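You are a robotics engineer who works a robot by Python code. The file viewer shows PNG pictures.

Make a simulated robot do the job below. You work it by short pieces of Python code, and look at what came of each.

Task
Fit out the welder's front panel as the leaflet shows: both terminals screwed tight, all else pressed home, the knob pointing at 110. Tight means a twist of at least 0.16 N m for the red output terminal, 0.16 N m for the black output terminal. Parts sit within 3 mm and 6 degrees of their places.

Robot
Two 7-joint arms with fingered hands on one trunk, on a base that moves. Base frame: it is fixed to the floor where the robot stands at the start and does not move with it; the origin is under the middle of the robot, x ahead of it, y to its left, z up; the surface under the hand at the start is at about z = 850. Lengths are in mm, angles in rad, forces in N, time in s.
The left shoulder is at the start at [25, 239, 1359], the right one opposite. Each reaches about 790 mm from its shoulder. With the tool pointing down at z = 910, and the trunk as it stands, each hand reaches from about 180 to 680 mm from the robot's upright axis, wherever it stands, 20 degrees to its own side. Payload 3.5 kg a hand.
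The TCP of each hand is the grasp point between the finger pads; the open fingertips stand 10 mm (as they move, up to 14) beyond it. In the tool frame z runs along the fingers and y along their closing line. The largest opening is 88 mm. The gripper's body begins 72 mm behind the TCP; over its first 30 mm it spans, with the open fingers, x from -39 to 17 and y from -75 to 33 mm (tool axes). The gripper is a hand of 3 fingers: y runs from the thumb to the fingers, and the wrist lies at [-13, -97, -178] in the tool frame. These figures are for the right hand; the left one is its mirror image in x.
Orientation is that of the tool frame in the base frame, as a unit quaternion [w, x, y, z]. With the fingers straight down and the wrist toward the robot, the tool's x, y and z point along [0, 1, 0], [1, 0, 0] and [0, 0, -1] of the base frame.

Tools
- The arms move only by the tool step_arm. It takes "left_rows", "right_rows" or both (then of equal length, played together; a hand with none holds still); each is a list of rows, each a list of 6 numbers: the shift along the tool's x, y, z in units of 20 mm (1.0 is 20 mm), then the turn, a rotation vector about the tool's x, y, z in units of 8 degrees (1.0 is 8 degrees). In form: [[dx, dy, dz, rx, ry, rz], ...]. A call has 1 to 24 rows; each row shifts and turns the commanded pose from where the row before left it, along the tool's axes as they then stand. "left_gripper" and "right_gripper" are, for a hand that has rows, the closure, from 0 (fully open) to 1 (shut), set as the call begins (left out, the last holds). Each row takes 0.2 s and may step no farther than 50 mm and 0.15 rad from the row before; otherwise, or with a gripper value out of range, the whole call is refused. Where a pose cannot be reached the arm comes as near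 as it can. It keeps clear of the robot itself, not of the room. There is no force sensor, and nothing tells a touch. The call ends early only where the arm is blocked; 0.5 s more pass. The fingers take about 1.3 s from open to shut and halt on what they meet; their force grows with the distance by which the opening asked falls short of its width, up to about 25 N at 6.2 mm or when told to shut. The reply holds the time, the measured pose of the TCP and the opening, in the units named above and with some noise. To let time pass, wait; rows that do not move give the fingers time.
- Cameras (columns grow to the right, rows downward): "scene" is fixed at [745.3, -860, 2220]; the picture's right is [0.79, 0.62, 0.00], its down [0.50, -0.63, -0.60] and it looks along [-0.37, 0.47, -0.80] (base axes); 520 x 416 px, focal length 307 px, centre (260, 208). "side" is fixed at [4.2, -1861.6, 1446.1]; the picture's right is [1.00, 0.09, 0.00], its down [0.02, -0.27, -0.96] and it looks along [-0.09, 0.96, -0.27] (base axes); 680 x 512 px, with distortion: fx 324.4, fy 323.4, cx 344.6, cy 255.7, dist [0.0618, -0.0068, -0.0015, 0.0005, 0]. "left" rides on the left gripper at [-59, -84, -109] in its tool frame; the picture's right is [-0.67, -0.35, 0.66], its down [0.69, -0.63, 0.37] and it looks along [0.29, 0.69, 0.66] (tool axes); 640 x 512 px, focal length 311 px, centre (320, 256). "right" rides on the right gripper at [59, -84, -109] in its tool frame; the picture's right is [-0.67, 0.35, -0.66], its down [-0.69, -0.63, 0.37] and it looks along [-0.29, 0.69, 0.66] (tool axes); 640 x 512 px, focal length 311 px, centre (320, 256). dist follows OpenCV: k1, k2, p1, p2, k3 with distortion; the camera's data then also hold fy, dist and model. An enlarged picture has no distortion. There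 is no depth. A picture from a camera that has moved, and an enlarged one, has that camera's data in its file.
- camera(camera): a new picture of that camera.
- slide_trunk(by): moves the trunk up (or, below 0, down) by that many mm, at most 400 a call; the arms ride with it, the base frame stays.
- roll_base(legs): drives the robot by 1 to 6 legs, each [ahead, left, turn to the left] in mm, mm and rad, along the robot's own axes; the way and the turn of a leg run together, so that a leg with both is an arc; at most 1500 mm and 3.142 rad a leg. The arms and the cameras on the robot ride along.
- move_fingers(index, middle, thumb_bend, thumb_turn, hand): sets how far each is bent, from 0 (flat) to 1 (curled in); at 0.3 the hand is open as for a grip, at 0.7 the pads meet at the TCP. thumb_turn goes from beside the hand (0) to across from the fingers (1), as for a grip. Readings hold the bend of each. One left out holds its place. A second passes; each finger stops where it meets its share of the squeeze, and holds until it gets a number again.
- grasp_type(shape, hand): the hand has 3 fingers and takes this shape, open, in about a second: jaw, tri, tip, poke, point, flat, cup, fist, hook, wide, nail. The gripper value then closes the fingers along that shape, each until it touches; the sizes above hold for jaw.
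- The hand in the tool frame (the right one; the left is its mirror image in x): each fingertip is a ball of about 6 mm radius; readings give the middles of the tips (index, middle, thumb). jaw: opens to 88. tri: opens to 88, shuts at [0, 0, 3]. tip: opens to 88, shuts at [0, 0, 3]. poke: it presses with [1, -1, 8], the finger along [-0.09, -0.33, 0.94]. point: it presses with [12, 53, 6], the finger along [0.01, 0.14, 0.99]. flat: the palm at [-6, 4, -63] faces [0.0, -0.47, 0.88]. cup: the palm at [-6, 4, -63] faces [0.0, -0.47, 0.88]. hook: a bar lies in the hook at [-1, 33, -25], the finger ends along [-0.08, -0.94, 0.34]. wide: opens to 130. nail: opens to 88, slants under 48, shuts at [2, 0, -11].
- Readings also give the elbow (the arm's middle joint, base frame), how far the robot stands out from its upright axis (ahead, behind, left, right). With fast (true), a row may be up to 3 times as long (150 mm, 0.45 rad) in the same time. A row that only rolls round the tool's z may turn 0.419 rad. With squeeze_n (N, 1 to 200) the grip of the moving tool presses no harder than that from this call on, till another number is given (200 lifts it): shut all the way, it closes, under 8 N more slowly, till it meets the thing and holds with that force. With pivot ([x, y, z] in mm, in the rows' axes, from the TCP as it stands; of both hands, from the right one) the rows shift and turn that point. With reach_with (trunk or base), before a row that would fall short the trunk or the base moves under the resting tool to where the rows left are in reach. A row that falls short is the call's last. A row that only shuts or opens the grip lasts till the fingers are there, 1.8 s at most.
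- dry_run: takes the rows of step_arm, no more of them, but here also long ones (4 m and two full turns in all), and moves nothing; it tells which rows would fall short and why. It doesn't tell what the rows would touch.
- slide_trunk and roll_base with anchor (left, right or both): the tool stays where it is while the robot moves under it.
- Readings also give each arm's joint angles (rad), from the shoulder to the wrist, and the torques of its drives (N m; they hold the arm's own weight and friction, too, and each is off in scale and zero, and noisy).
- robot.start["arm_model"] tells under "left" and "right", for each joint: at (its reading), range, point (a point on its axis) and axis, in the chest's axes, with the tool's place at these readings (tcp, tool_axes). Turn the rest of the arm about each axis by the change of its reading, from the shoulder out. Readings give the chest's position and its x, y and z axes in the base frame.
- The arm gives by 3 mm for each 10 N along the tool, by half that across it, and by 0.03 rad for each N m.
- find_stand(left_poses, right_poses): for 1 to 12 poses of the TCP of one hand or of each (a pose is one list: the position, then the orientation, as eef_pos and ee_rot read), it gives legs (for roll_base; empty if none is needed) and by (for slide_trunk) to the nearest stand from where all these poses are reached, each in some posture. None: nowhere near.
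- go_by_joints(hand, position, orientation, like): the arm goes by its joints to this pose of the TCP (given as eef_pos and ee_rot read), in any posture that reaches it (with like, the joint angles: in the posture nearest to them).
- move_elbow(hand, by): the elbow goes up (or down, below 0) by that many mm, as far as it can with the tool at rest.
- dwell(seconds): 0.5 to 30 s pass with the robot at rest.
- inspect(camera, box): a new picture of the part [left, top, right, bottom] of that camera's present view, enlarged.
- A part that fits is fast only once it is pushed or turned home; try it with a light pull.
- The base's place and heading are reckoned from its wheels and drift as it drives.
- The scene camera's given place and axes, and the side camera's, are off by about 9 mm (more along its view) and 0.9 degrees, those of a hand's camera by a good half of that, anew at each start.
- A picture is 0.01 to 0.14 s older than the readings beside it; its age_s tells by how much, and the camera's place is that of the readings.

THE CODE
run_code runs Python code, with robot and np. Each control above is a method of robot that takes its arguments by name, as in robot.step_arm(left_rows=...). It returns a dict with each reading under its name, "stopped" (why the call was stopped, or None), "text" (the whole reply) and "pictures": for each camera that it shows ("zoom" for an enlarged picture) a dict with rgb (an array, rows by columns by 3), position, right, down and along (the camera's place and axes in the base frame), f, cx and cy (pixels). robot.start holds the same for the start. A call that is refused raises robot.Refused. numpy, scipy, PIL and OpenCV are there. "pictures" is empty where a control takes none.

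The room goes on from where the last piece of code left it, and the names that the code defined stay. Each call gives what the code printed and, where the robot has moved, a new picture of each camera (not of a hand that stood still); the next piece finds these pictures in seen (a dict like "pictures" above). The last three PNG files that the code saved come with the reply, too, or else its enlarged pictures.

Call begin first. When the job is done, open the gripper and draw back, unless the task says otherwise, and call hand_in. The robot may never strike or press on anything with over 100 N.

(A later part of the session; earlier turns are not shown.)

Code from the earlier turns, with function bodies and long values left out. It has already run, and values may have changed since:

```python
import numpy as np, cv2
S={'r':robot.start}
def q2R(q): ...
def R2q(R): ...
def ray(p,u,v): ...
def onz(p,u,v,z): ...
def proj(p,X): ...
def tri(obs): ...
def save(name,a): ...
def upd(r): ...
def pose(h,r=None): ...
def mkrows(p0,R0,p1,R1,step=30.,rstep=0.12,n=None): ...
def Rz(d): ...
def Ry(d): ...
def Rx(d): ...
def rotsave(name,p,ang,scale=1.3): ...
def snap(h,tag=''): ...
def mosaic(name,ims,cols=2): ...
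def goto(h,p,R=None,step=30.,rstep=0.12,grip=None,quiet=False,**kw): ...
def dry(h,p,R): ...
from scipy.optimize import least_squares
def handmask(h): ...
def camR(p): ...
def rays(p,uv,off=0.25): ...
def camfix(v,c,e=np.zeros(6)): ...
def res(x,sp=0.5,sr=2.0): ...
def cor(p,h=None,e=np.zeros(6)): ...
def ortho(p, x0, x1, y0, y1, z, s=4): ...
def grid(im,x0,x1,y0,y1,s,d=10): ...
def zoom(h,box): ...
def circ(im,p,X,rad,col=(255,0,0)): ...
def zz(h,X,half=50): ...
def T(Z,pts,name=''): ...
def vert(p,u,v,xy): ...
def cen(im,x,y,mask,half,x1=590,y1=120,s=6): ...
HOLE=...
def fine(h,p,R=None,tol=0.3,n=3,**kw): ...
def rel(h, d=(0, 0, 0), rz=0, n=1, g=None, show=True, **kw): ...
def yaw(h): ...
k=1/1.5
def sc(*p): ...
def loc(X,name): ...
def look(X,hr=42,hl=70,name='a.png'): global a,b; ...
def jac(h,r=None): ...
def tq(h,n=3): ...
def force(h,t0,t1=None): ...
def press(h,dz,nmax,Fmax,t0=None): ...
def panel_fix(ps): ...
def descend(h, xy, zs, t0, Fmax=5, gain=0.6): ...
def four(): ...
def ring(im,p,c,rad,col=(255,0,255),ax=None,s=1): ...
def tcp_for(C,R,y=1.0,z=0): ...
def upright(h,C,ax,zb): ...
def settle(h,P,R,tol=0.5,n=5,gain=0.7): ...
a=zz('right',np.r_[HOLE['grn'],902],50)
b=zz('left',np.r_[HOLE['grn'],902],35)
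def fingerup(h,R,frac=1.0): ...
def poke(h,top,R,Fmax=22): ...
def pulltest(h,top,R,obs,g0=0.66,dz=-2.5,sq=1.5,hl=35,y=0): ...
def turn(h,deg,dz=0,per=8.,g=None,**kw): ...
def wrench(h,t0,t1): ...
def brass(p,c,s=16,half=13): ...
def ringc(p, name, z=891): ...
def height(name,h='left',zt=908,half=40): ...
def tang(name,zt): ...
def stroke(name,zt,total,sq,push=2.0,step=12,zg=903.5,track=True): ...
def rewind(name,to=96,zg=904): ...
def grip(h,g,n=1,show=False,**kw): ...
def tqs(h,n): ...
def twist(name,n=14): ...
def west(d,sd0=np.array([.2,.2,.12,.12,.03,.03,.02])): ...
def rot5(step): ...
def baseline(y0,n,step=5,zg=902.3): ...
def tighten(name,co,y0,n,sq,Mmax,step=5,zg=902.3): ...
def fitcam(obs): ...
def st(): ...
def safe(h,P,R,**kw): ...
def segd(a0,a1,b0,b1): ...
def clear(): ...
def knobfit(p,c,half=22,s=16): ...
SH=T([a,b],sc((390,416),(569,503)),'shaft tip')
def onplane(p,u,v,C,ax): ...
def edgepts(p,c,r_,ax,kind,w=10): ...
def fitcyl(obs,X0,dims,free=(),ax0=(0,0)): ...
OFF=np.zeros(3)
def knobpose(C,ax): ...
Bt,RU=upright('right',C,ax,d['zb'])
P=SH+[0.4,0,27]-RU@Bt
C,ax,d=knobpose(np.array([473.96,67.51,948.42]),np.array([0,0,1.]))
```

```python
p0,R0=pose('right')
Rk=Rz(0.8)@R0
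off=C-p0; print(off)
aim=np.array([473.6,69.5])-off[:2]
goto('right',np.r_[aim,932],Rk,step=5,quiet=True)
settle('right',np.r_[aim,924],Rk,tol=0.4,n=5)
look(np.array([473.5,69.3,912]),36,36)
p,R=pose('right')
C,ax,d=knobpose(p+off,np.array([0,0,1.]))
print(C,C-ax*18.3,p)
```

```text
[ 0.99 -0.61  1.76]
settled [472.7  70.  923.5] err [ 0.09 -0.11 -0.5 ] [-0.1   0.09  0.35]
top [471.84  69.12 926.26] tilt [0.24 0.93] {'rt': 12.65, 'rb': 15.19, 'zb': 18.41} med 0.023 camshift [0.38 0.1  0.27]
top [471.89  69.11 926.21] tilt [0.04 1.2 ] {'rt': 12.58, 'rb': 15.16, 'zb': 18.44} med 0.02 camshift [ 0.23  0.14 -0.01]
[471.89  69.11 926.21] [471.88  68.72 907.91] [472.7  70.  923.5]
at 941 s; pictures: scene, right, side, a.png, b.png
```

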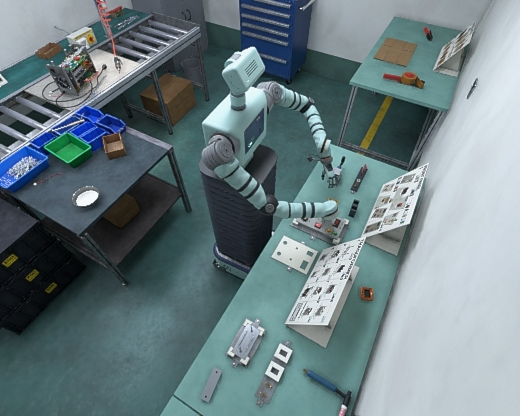

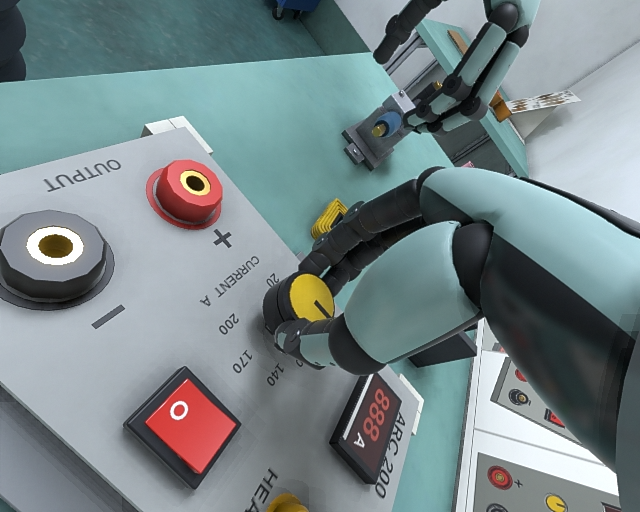

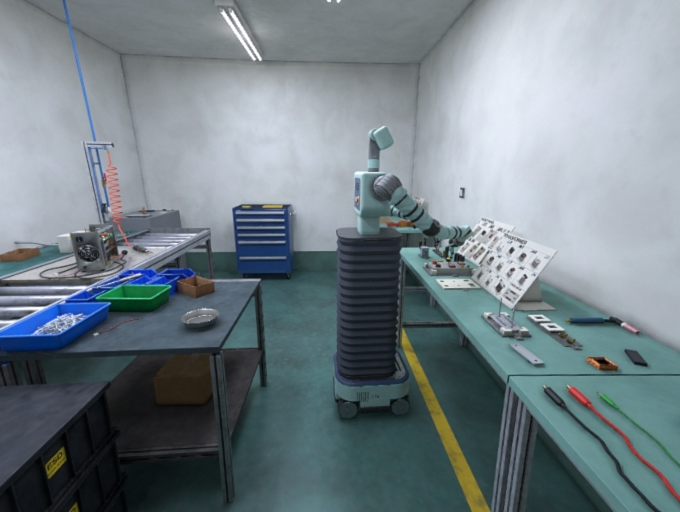

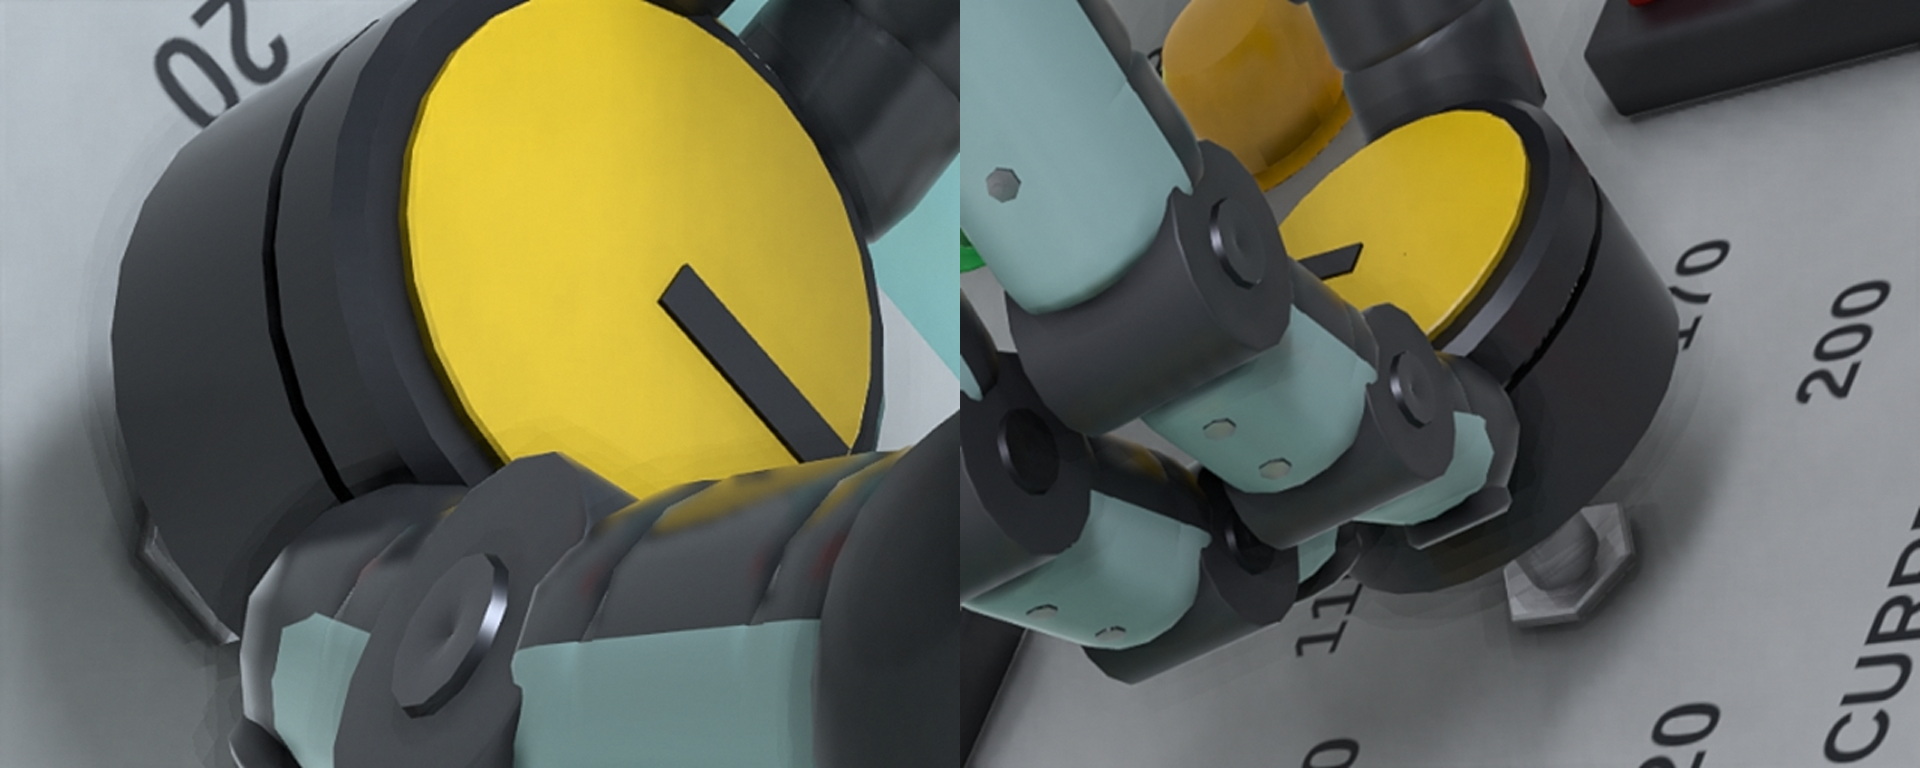

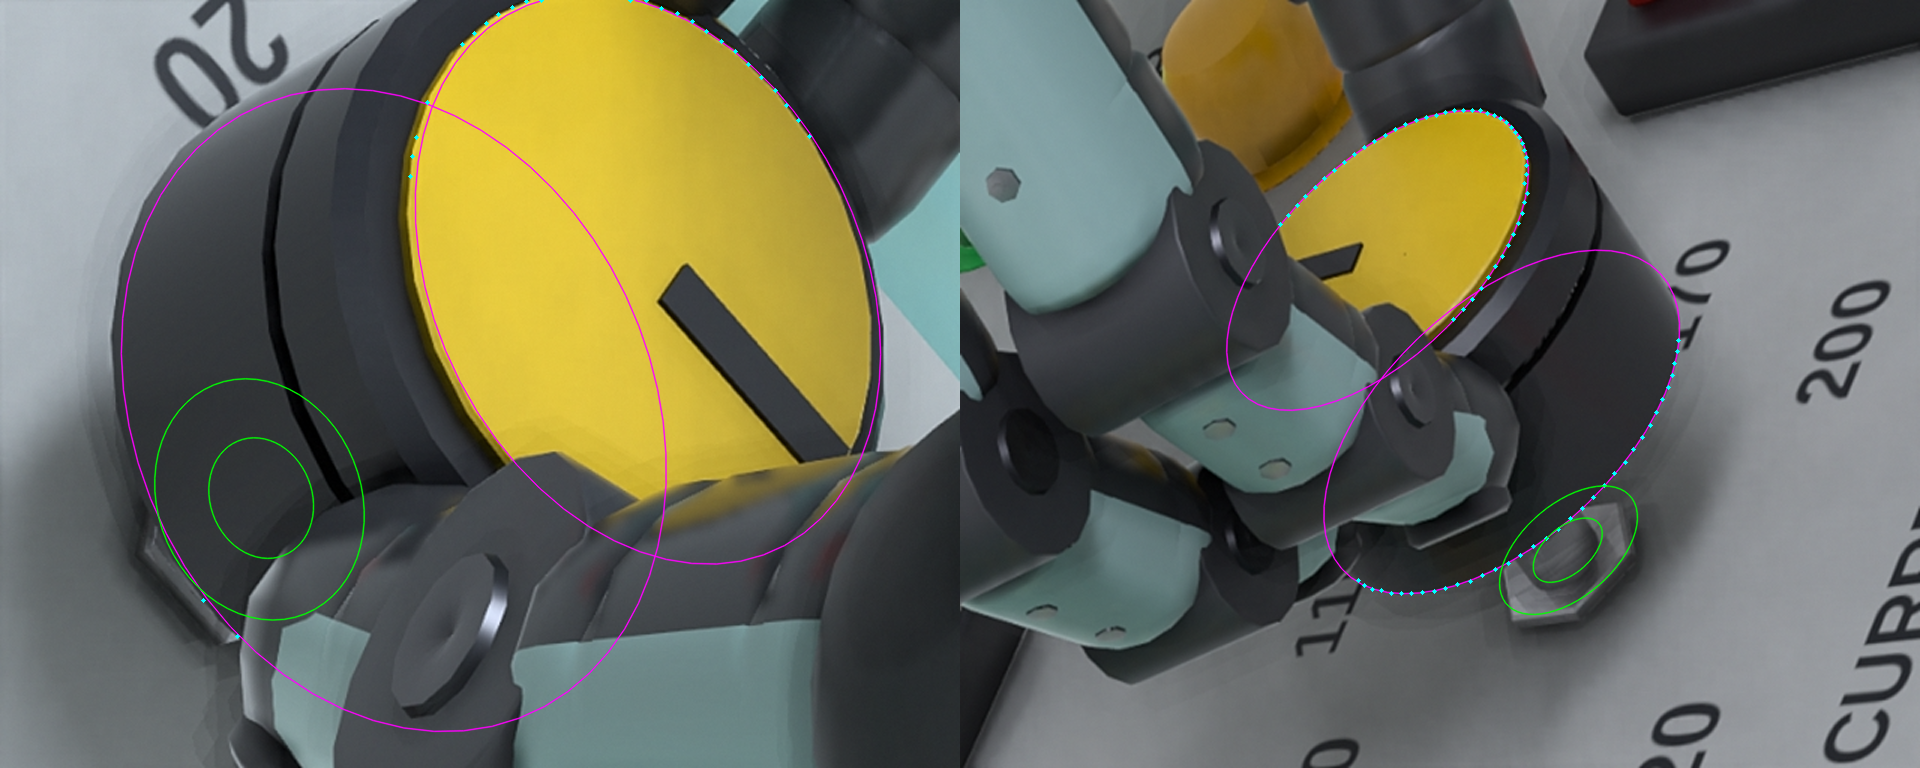

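```python
X=np.array([465,60,891.])
a2=zz('right',X,75); b2=zz('left',X,75)
oa=ortho(a2,420,520,15,115,891,8); ob=ortho(b2,420,520,15,115,891,8)
mosaic('c.png',[oa,ob])
```

```text
at 941 s; pictures: c.png
```

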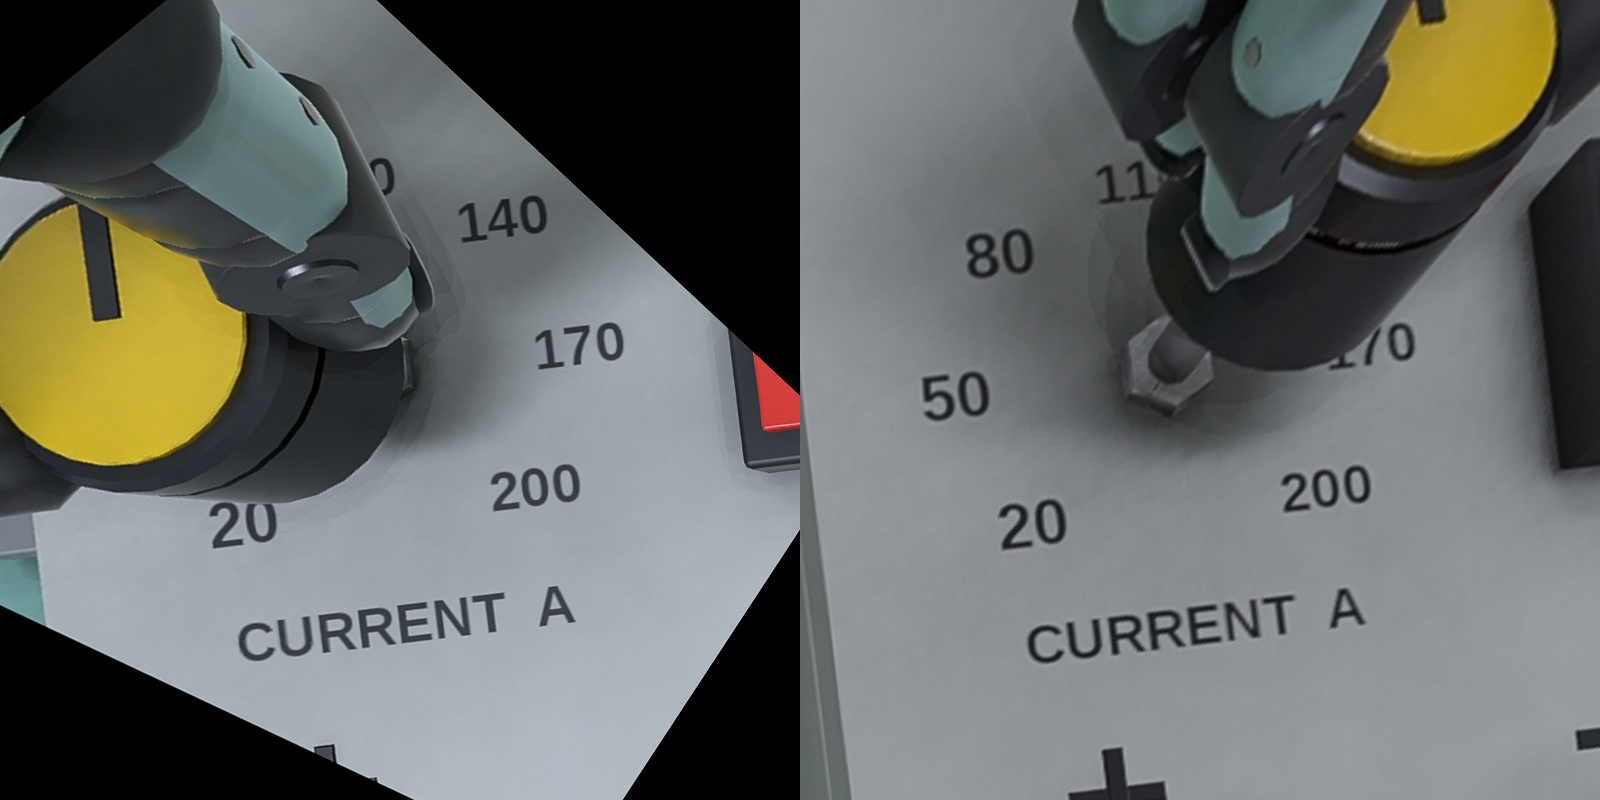

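```python
def hp(im):
    g=im.astype(np.float32).mean(-1); return cv2.GaussianBlur(g,(0,0),1.2)/(cv2.GaussianBlur(g,(0,0),12)+1)
def reg(a2,b2,pts,s=8,hw=(4,7)):
    out=[]
    for c in pts:
        A=hp(ortho(a2,c[0]-10,c[0]+10,c[1]-12,c[1]+12,891,s)); B=hp(ortho(b2,c[0]-10,c[0]+10,c[1]-12,c[1]+12,891,s))
        t=B[int((10-hw[0])*s):int((10+hw[0])*s),int((12-hw[1])*s):int((12+hw[1])*s)]
        m=cv2.matchTemplate(A,t,cv2.TM_CCOEFF_NORMED); _,mx,_,(u,v)=cv2.minMaxLoc(m)
        du=u+0.5*(m[v,u-1]-m[v,u+1])/(m[v,u-1]-2*m[v,u]+m[v,u+1]) if 0<u<m.shape[1]-1 else u
        dv=v+0.5*(m[v-1,u]-m[v+1,u])/(m[v-1,u]-2*m[v,u]+m[v+1,u]) if 0<v<m.shape[0]-1 else v
        dx=-(dv/s-(10-hw[0])); dy=-(du/s-(12-hw[1]))
        print(c,round(mx,2),round(dx,2),round(dy,2))
        if mx>0.6: out.append((np.r_[c,891.],np.r_[c[0]+dx,c[1]+dy,891.]))
    def f(x):
        r_=[]
        for Xb,Xa in out:
            d_=Xa-a2['position']; o=a2['position']+x; q=o+d_*(891-o[2])/d_[2]; r_+=list((q-Xb)[:2])
        return np.r_[r_,x*0.03]
    s_=least_squares(f,np.zeros(3)); print('shift',s_.x,np.abs(s_.fun).max()); return s_.x
def px2w(u,v): return np.array([520-v/8,115-u/8])
PTS=[px2w(526,489),px2w(233,528),px2w(290,638),px2w(400,625),px2w(520,612),px2w(600,343)]
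sft=reg(a2,b2,PTS)
# scale circle centre from left view
lab={20:(232,524),50:(155,396),80:(199,253),170:(571,346),200:(526,489)}
Q=np.array([px2w(*v) for v in lab.values()])
print(least_squares(lambda x:np.linalg.norm(Q-x[:2],axis=1)-x[2],[473,69,25]).x)
a=dict(a2); a['position']=a2['position']+sft; b=b2
OFF0=OFF.copy(); print(OFF0); OFF=np.zeros(3)
C,ax,d=knobpose(np.array([472.5,69.2,925.8]),np.array([0,0,1.]))
print(C,C-ax*18.3,pose('right')[0])
```

```text
[458.88  49.25] 0.99 0.15 -1.17
[454.    85.88] 0.9 0.18 -1.32
[440.25  78.75] 0.99 0.29 -1.34
[441.88  65.  ] 0.98 0.28 -1.29
[443.5  50. ] 0.99 0.26 -1.24
[477.12  40.  ] 0.81 0.08 -1.12
shift [-0.22  0.82  0.69] 0.05050367124152899
[473.97  69.54  25.66]
[0. 0. 0.]
top [471.23  69.53 926.85] tilt [0.14 0.66] {'rt': 12.52, 'rb': 15.08, 'zb': 18.52} med 0.04 camshift [-0.02  0.03 -0.2 ]
top [471.22  69.51 926.9 ] tilt [0.22 0.46] {'rt': 12.5, 'rb': 15.06, 'zb': 18.58} med 0.028 camshift [-0.04  0.01 -0.14]
[471.22  69.51 926.9 ] [471.15  69.36 908.6 ] [472.7  70.  923.5]
at 941 s; pictures: b.png
```

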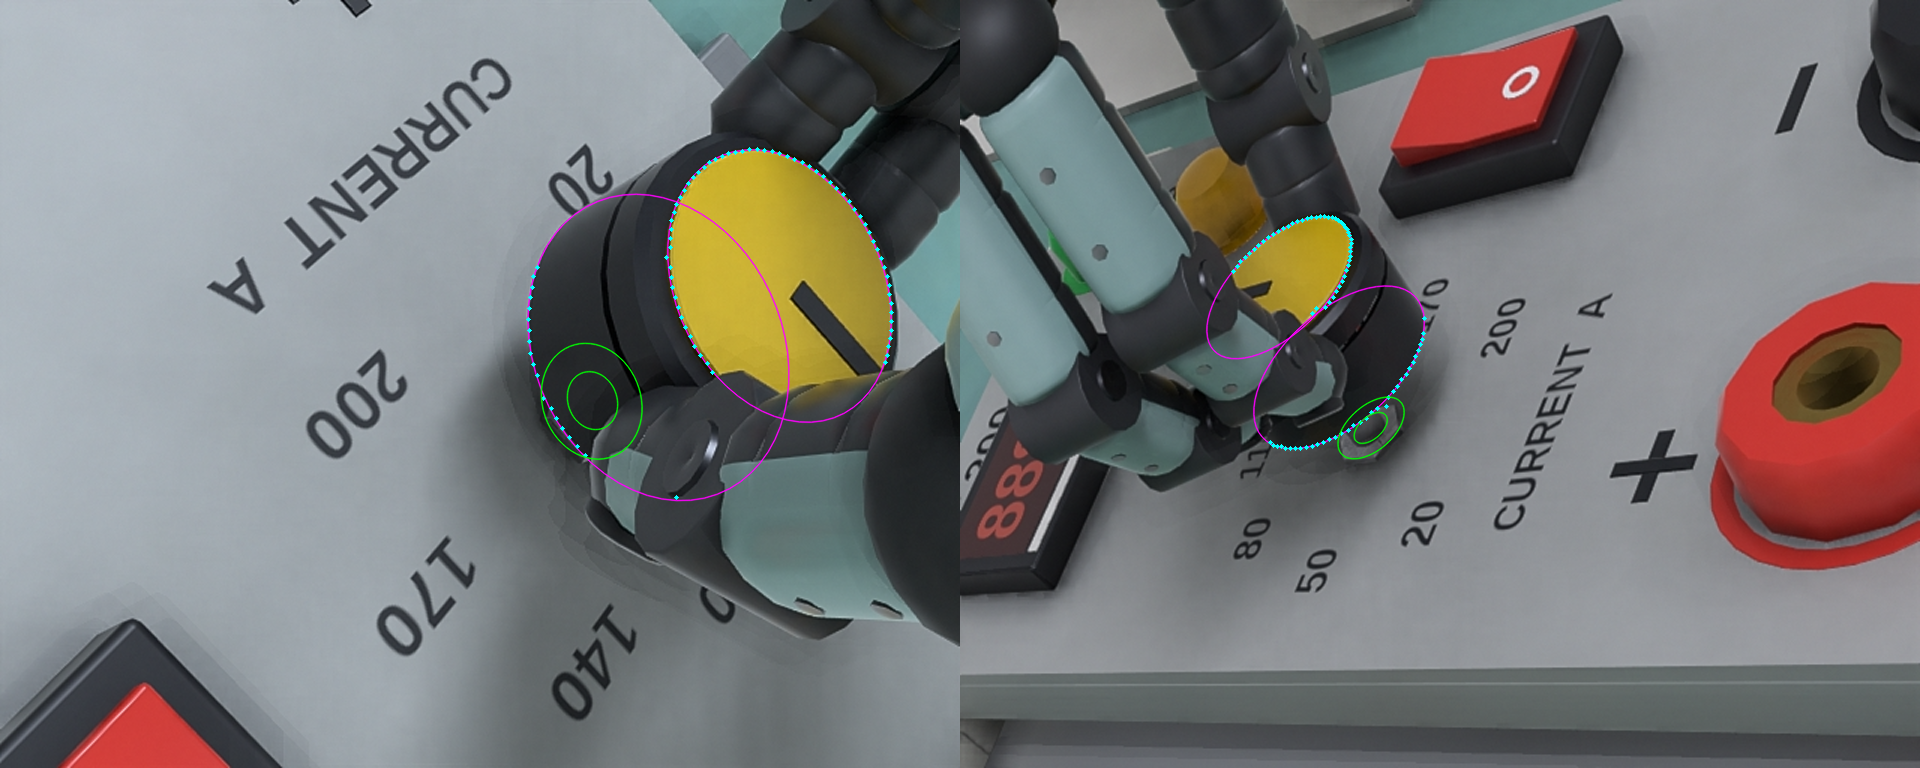

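```python
for i in range(3):
    r=upd(robot.dwell(seconds=0.5)); print(r['right_eef_pos'],r['right_width'],np.array(r['right_fingertips']).ravel())
def meas(C0):
    global a,b
    X=np.array([465,60,891.])
    a2=zz('right',X,75); b2=zz('left',X,75)
    import io,contextlib
    with contextlib.redirect_stdout(io.StringIO()):
        s_=reg(a2,b2,PTS)
    a=dict(a2); a['position']=a2['position']+s_; b=b2
    print('reg',s_,'cam',a2['position'],b2['position'])
    C,ax,d=knobpose(np.array(C0),np.array([0,0,1.]))
    print('top',C,'bottom',C-ax*18.5,'tcp',pose('right')[0]); return C,ax
C,ax=meas(C)
```

```text
[472.7, 69.8, 923.4] 23.3 [  8.   16.4   1.4  -6.7  16.2   3.2  -1.  -19.1   1.6]
[472.0, 68.4, 924.2] 23.3 [  8.   16.4   1.4  -6.7  16.2   3.2  -1.  -19.1   1.6]
[472.1, 68.4, 924.2] 23.3 [  8.   16.4   1.4  -6.7  16.2   3.2  -1.  -19.1   1.6]
reg [-0.26  0.82  0.74] cam [ 450.9   -25.92 1029.81] [ 285.52  210.27 1078.32]
top [471.15  69.45 926.78] tilt [0.39 0.83] {'rt': 12.57, 'rb': 15.08, 'zb': 18.49} med 0.04 camshift [-0.08 -0.02 -0.09]
top [471.15  69.42 926.78] tilt [0.31 0.74] {'rt': 12.54, 'rb': 15.09, 'zb': 18.5} med 0.023 camshift [-0.07 -0.01 -0.13]
top [471.15  69.42 926.78] bottom [471.05  69.19 908.28] tcp [472.1  68.4 924.2]
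at 943 s; pictures: scene, side, b.png
```

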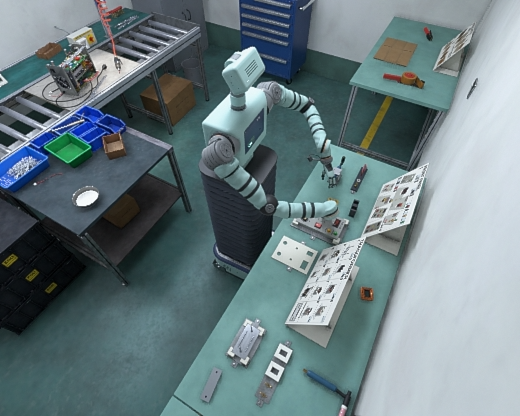

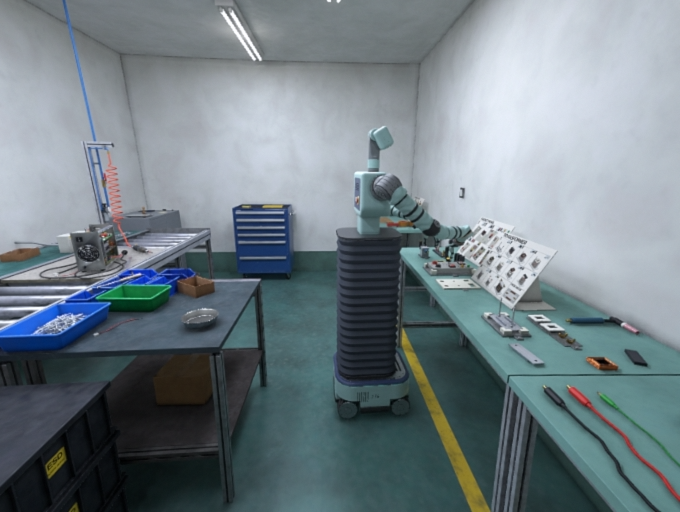

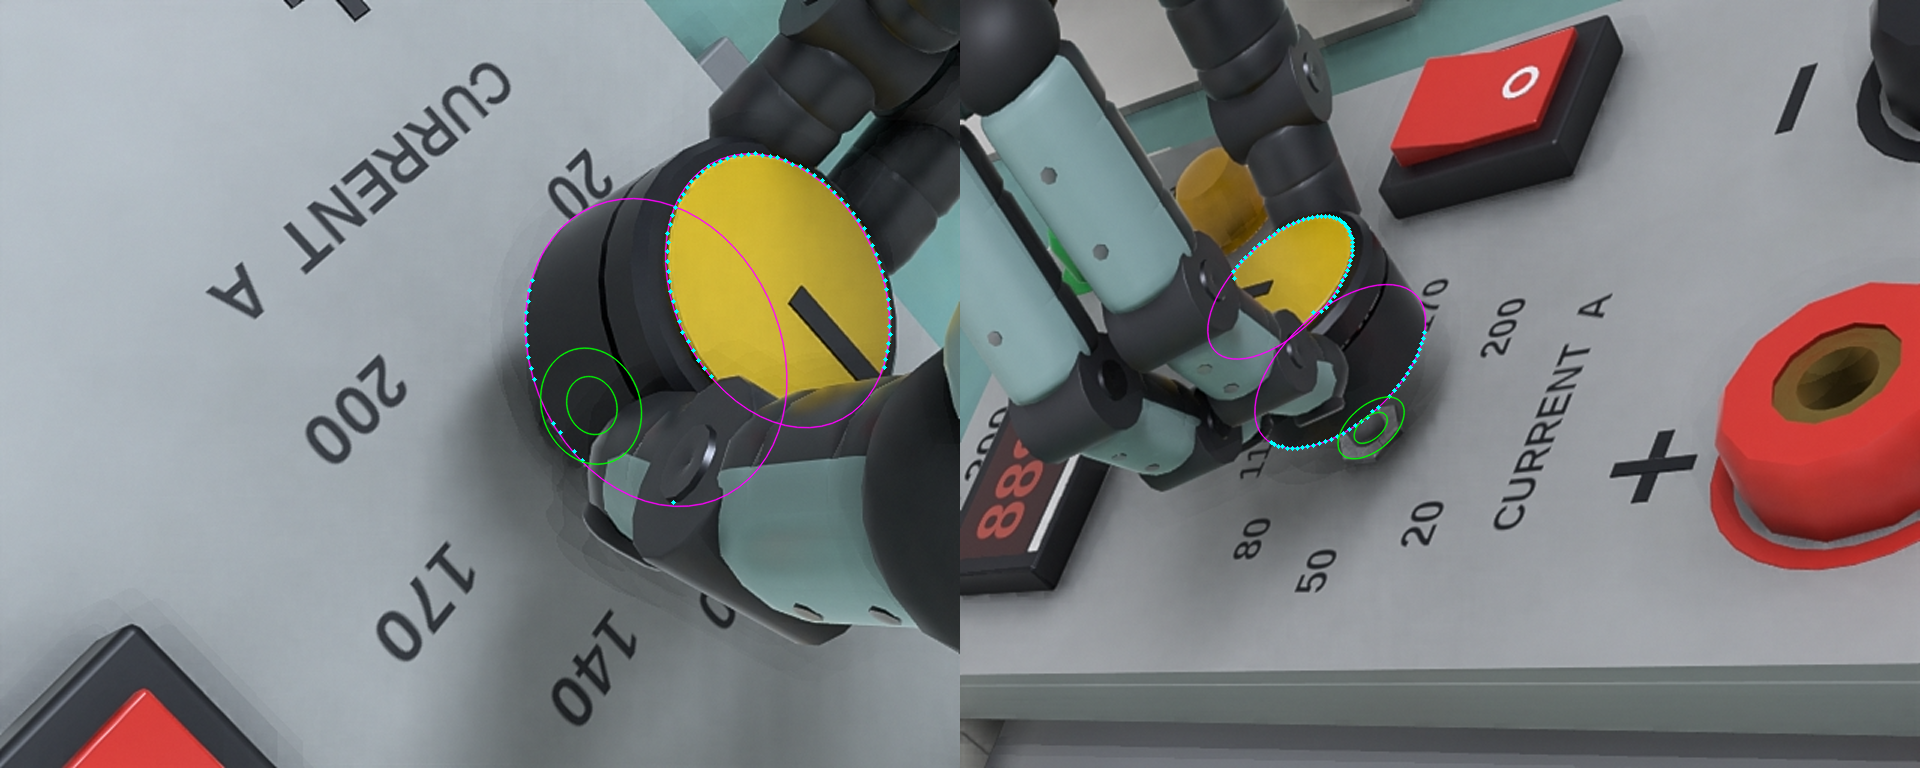

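```python
SHT=np.array([473.7,69.5])
for i in range(4):
    e=SHT-(C-ax*18.5)[:2]
    if np.linalg.norm(e)<0.6: break
    rel('right',[e[0]*0.9,e[1]*0.9,-0.4],n=2,show=False); upd(robot.dwell(seconds=1.0))
    C,ax=meas(C+np.r_[e*0.9,-0.4])
```

```text
reg [-0.3   0.84 -0.05] cam [ 453.9   -25.31 1030.61] [ 285.52  210.27 1078.32]
top [473.43  70.33 926.41] tilt [-1.87  0.78] {'rt': 12.59, 'rb': 15.12, 'zb': 18.47} med 0.044 camshift [-0.08 -0.02 -0.09]
top [473.45  70.3  926.35] tilt [-1.98  0.87] {'rt': 12.59, 'rb': 15.15, 'zb': 18.4} med 0.032 camshift [-0.06  0.   -0.19]
top [473.45  70.3  926.35] bottom [474.08  70.02 907.86] tcp [474.   70.3 924.5]
reg [0.32 0.   0.05] cam [ 452.8   -24.61 1029.71] [ 285.52  210.27 1078.32]
top [472.86  70.13 925.79] tilt [-1.84  0.28] {'rt': 12.49, 'rb': 15.05, 'zb': 18.6} med 0.04 camshift [-0.06  0.01 -0.14]
top [472.88  70.12 925.78] tilt [-1.83  0.27] {'rt': 12.49, 'rb': 15.12, 'zb': 18.53} med 0.022 camshift [-0.05  0.01 -0.17]
top [472.88  70.12 925.78] bottom [473.47  70.03 907.29] tcp [473.7  69.2 922.8]
at 946 s; pictures: scene, side, b.png
```

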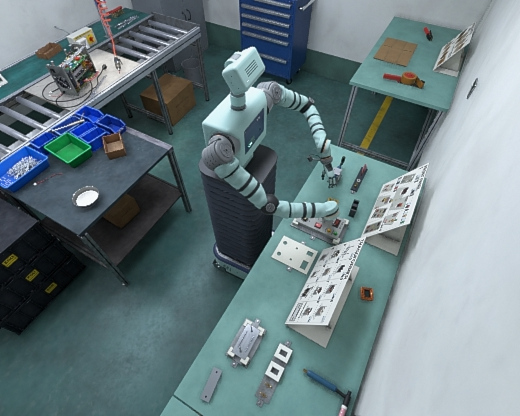

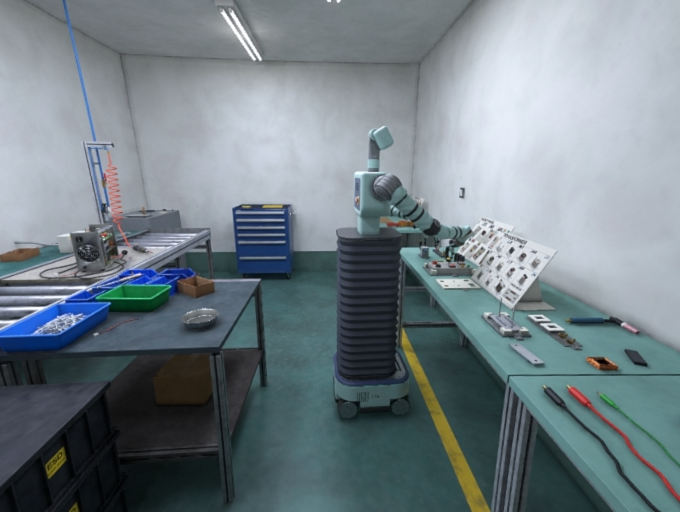

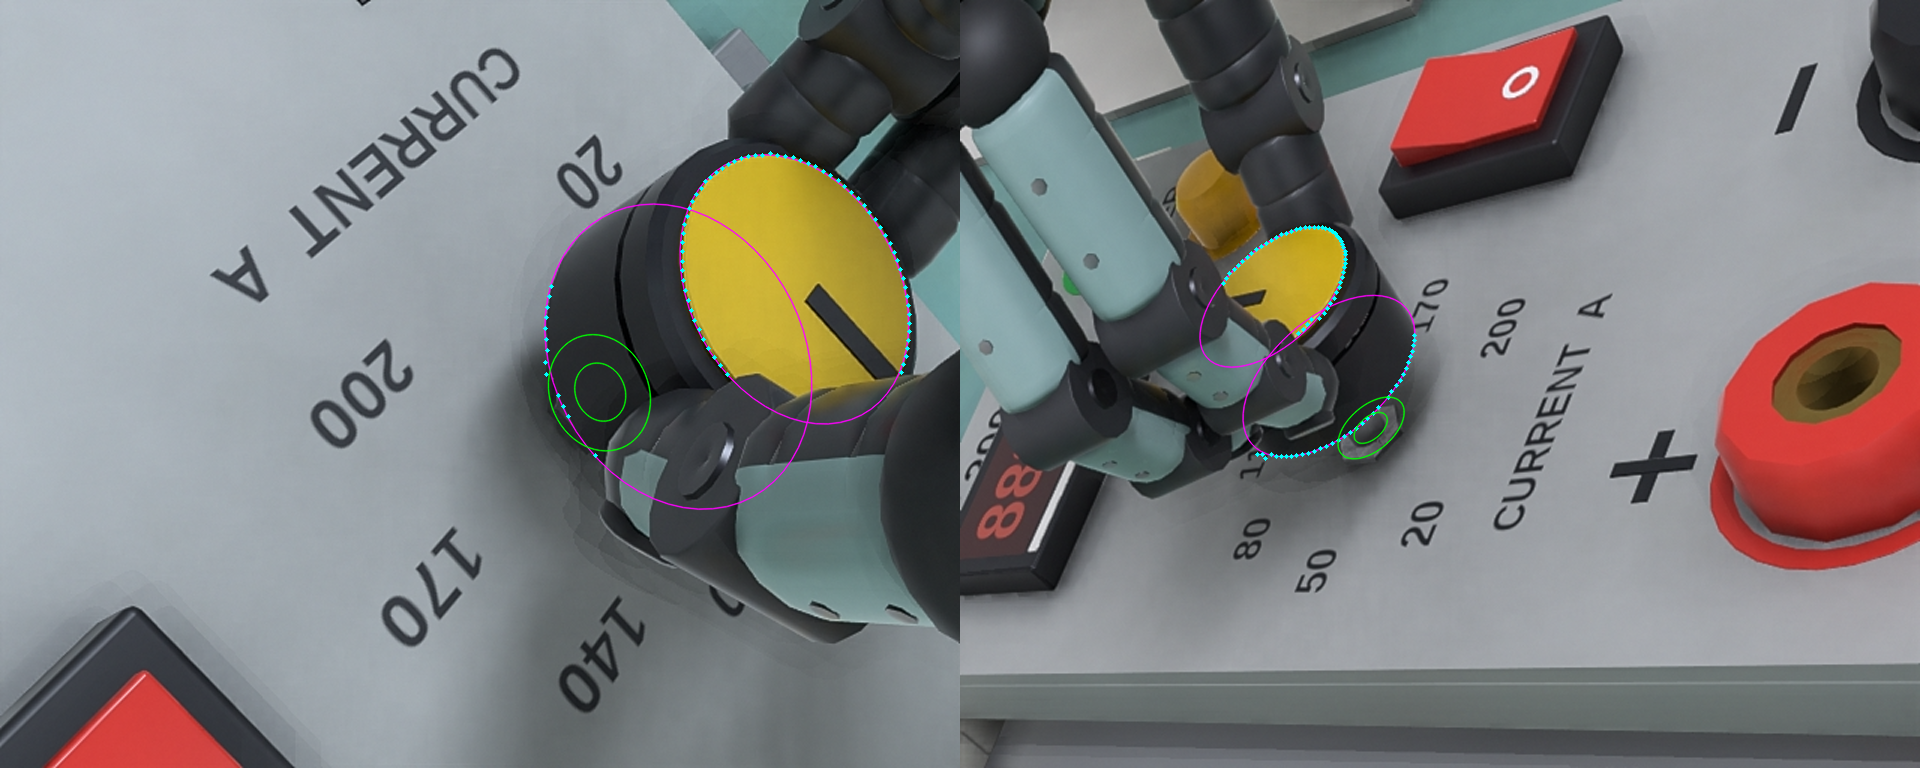

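```python
t0=tq('right',3)
for dz in (2.5,2.5,2.5):
    e=np.clip(SHT-(C-ax*14)[:2],-1,1)*0.7
    r=rel('right',[e[0],e[1],-dz],n=2,show=False); F=force('right',t0); print('F',F,r['right_width'],r.get('stopped'))
    C,ax=meas(C+np.r_[e,-dz])
    if F[2]>6 or np.degrees(np.linalg.norm(ax[:2]))>5: break
```

```text
F [ 0.14  0.21 -0.12] 22.6 None
reg [-0.09  0.45  0.28] cam [ 453.21  -25.02 1027.32] [ 285.52  210.27 1078.32]
top [473.23  70.24 923.46] tilt [-1.8   0.65] {'rt': 12.54, 'rb': 15.06, 'zb': 18.52} med 0.041 camshift [ 0.03  0.09 -0.35]
top [473.26  70.23 923.43] tilt [-1.75  0.67] {'rt': 12.56, 'rb': 15.07, 'zb': 18.51} med 0.016 camshift [ 0.05  0.1  -0.38]
top [473.26  70.23 923.43] bottom [473.82  70.02 904.94] tcp [474.4  70.3 920.9]
F [-0.23 -0.09  0.26] 22.6 None
reg [-0.09  0.44  0.74] cam [ 453.19  -25.81 1024.7 ] [ 285.52  210.27 1078.32]
top [472.81  69.43 921.38] tilt [-1.82  0.73] {'rt': 12.56, 'rb': 15.13, 'zb': 18.43} med 0.045 camshift [-0.07  0.   -0.17]
top [472.82  69.43 921.38] tilt [-1.8   0.69] {'rt': 12.57, 'rb': 15.12, 'zb': 18.45} med 0.01 camshift [-0.08 -0.01 -0.14]
top [472.82  69.43 921.38] bottom [473.4   69.21 902.89] tcp [473.9  69.  918.7]
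F [-0.44 -0.19  0.4 ] 21.9 None
reg [-1.09  0.73  0.45] cam [ 454.4   -25.61 1022.51] [ 285.52  210.27 1078.32]
top [473.56  70.23 918.88] tilt [0.03 1.54] {'rt': 12.47, 'rb': 14.58, 'zb': 19.57} med 0.049 camshift [0.06 0.04 0.09]
top [473.61  70.19 918.84] tilt [-0.01  1.53] {'rt': 12.47, 'rb': 15.06, 'zb': 18.61} med 0.034 camshift [ 0.14  0.14 -0.08]
top [473.61  70.19 918.84] bottom [473.62  69.7  900.35] tcp [475.3  68.2 916.4]
at 949 s; pictures: scene, right, side, b.png
```

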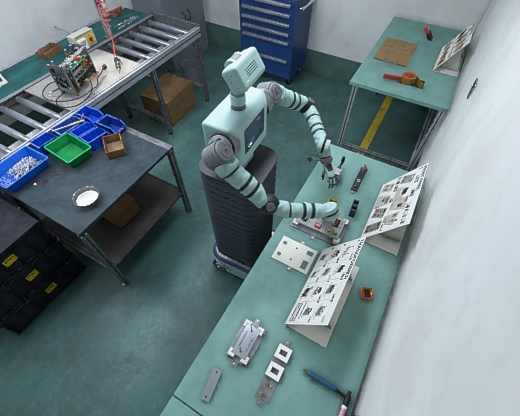

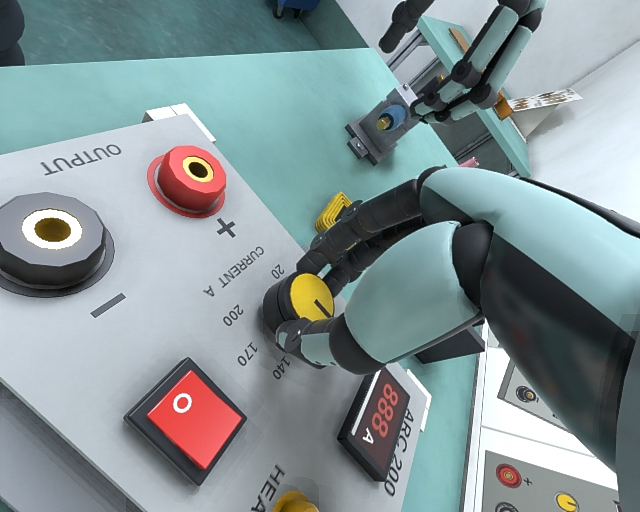

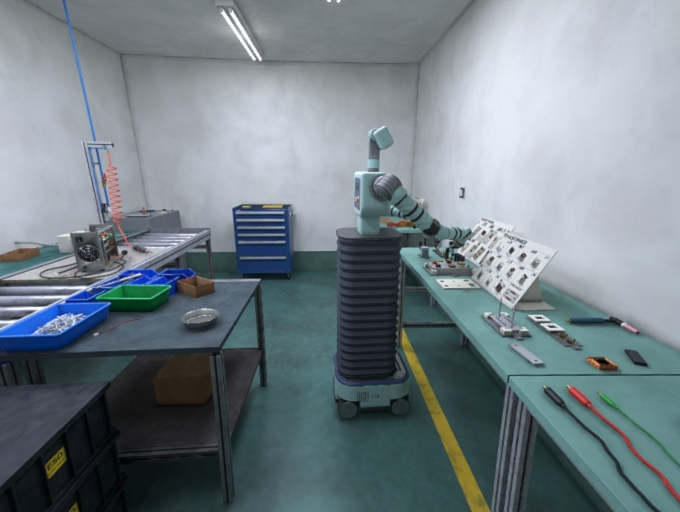

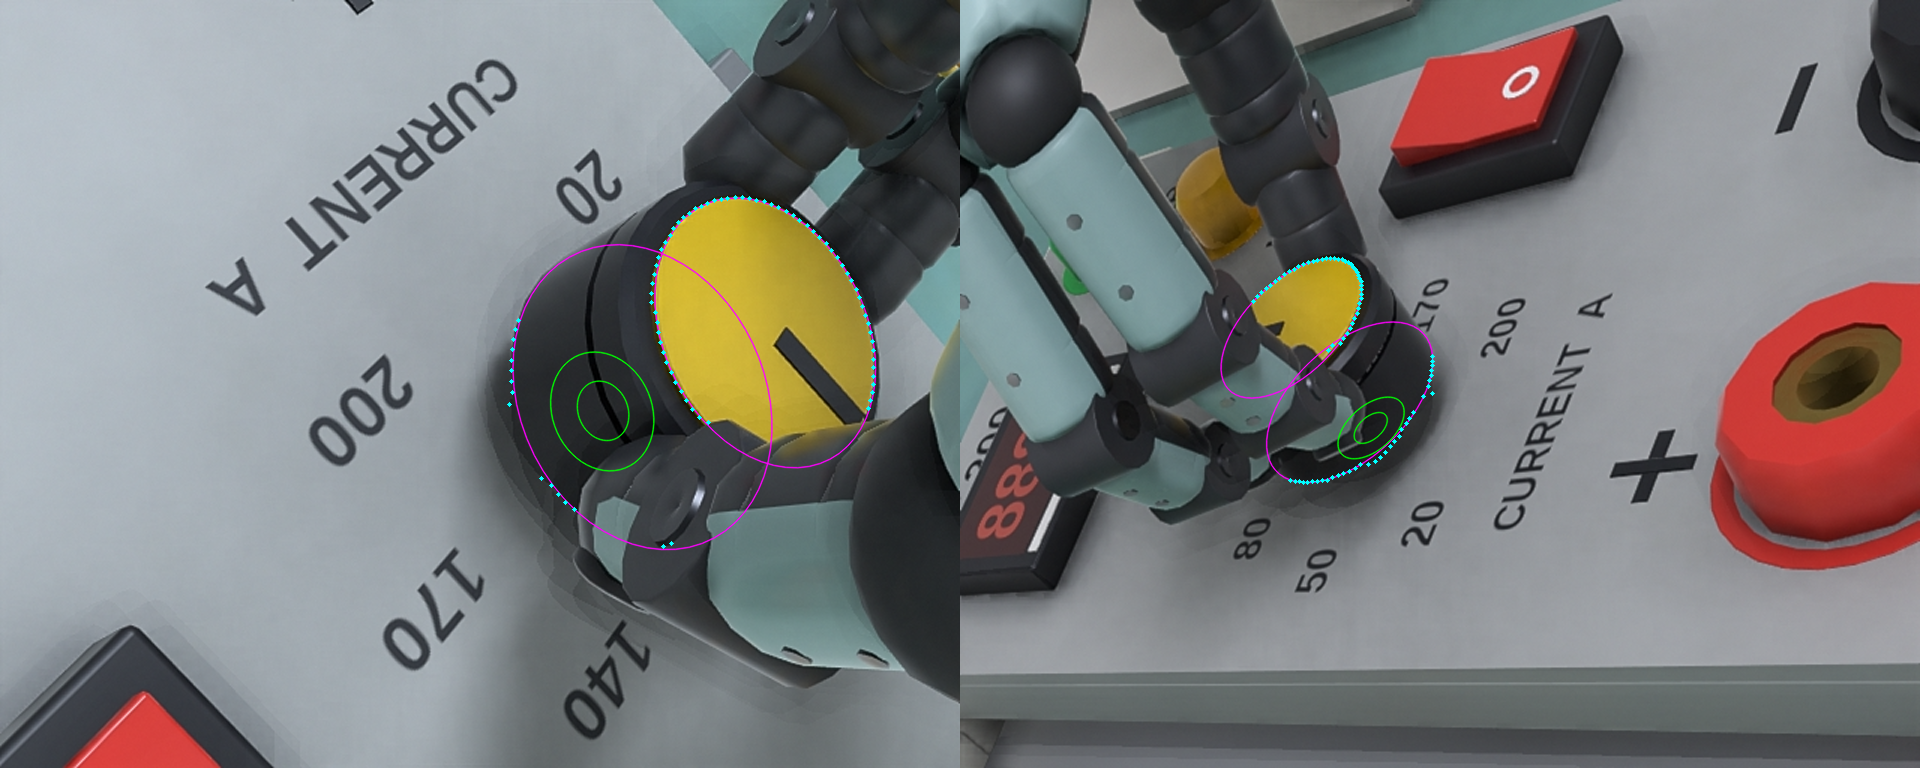

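```python
def pointer(p,C,s=16):
    im=ortho(p,C[0]-14,C[0]+14,C[1]-14,C[1]+14,C[2],s).astype(float)
    yel=im[...,0]-im[...,2]
    rows=[]
    for xx in np.arange(2.5,9.5,0.25):
        v=int((14-xx)*s); pr_=yel[v,(14-4)*s:(14+3)*s]
        if min(pr_[:6].mean(),pr_[-6:].mean())<50: continue
        w=np.clip(1-pr_/np.linspace(pr_[:6].mean(),pr_[-6:].mean(),len(pr_)),0,1); w[w<0.25]=0
        if w.sum()<s: continue
        u=(w*np.arange(len(w))).sum()/w.sum()+.5; rows.append((xx,4-u/s,w.sum()/s))
    rows=np.array(rows); co=np.polyfit(rows[:,0],rows[:,1],1)
    return np.degrees(np.arctan(co[0])),co[1],len(rows),rows[:,2].mean()
print(pointer(a,C))
for dz in (2,2):
    e=np.clip(SHT-(C-ax*10)[:2],-1,1)*0.5
    r=rel('right',[e[0],e[1],-dz],n=2,show=False); F=force('right',t0); print('F',F,r['right_width'],r.get('stopped'))
    C,ax=meas(C+np.r_[e,-dz]); print('ptr',pointer(a,C))
    if F[2]>4 or np.degrees(np.linalg.norm(ax[:2]))>5: break
```

```text
(np.float64(8.498028416310818), np.float64(0.26891564129450507), 28, np.float64(2.609500280393417))
F [-0.18  0.14  0.51] 21.6 None
reg [-0.66 -0.72 -0.8 ] cam [ 454.39  -24.91 1021.4 ] [ 285.52  210.37 1078.32]
top [473.74  69.52 916.35] tilt [-0.14  1.58] {'rt': 12.54, 'rb': 14.91, 'zb': 18.77} med 0.058 camshift [-0.04  0.03 -0.21]
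top [473.75  69.54 916.32] tilt [-0.19  1.61] {'rt': 12.56, 'rb': 15.01, 'zb': 18.6} med 0.042 camshift [-0.05  0.02 -0.18]
top [473.75  69.54 916.32] bottom [473.81  69.02 897.83] tcp [474.7  69.7 914.2]
ptr (np.float64(9.03577849497698), np.float64(0.4760573564198889), 28, np.float64(2.633691153059863))
F [-0.72  0.56  0.12] 22.2 None
reg [-0.04  0.27  1.23] cam [ 454.    -25.81 1017.51] [ 285.32  210.47 1078.32]
top [473.71  69.32 914.97] tilt [-0.76  0.21] {'rt': 12.46, 'rb': 14.95, 'zb': 18.78} med 0.055 camshift [-0.06  0.03 -0.17]
top [473.75  69.37 914.96] tilt [-0.65  0.29] {'rt': 12.49, 'rb': 15.04, 'zb': 18.57} med 0.036 camshift [-0.06  0.01 -0.12]
top [473.75  69.37 914.96] bottom [473.96  69.27 896.46] tcp [474.7  67.3 912. ]
ptr (np.float64(8.610224392301664), np.float64(0.4044684531326614), 28, np.float64(2.6498673535763126))
at 951 s; pictures: scene, right, side, b.png
```

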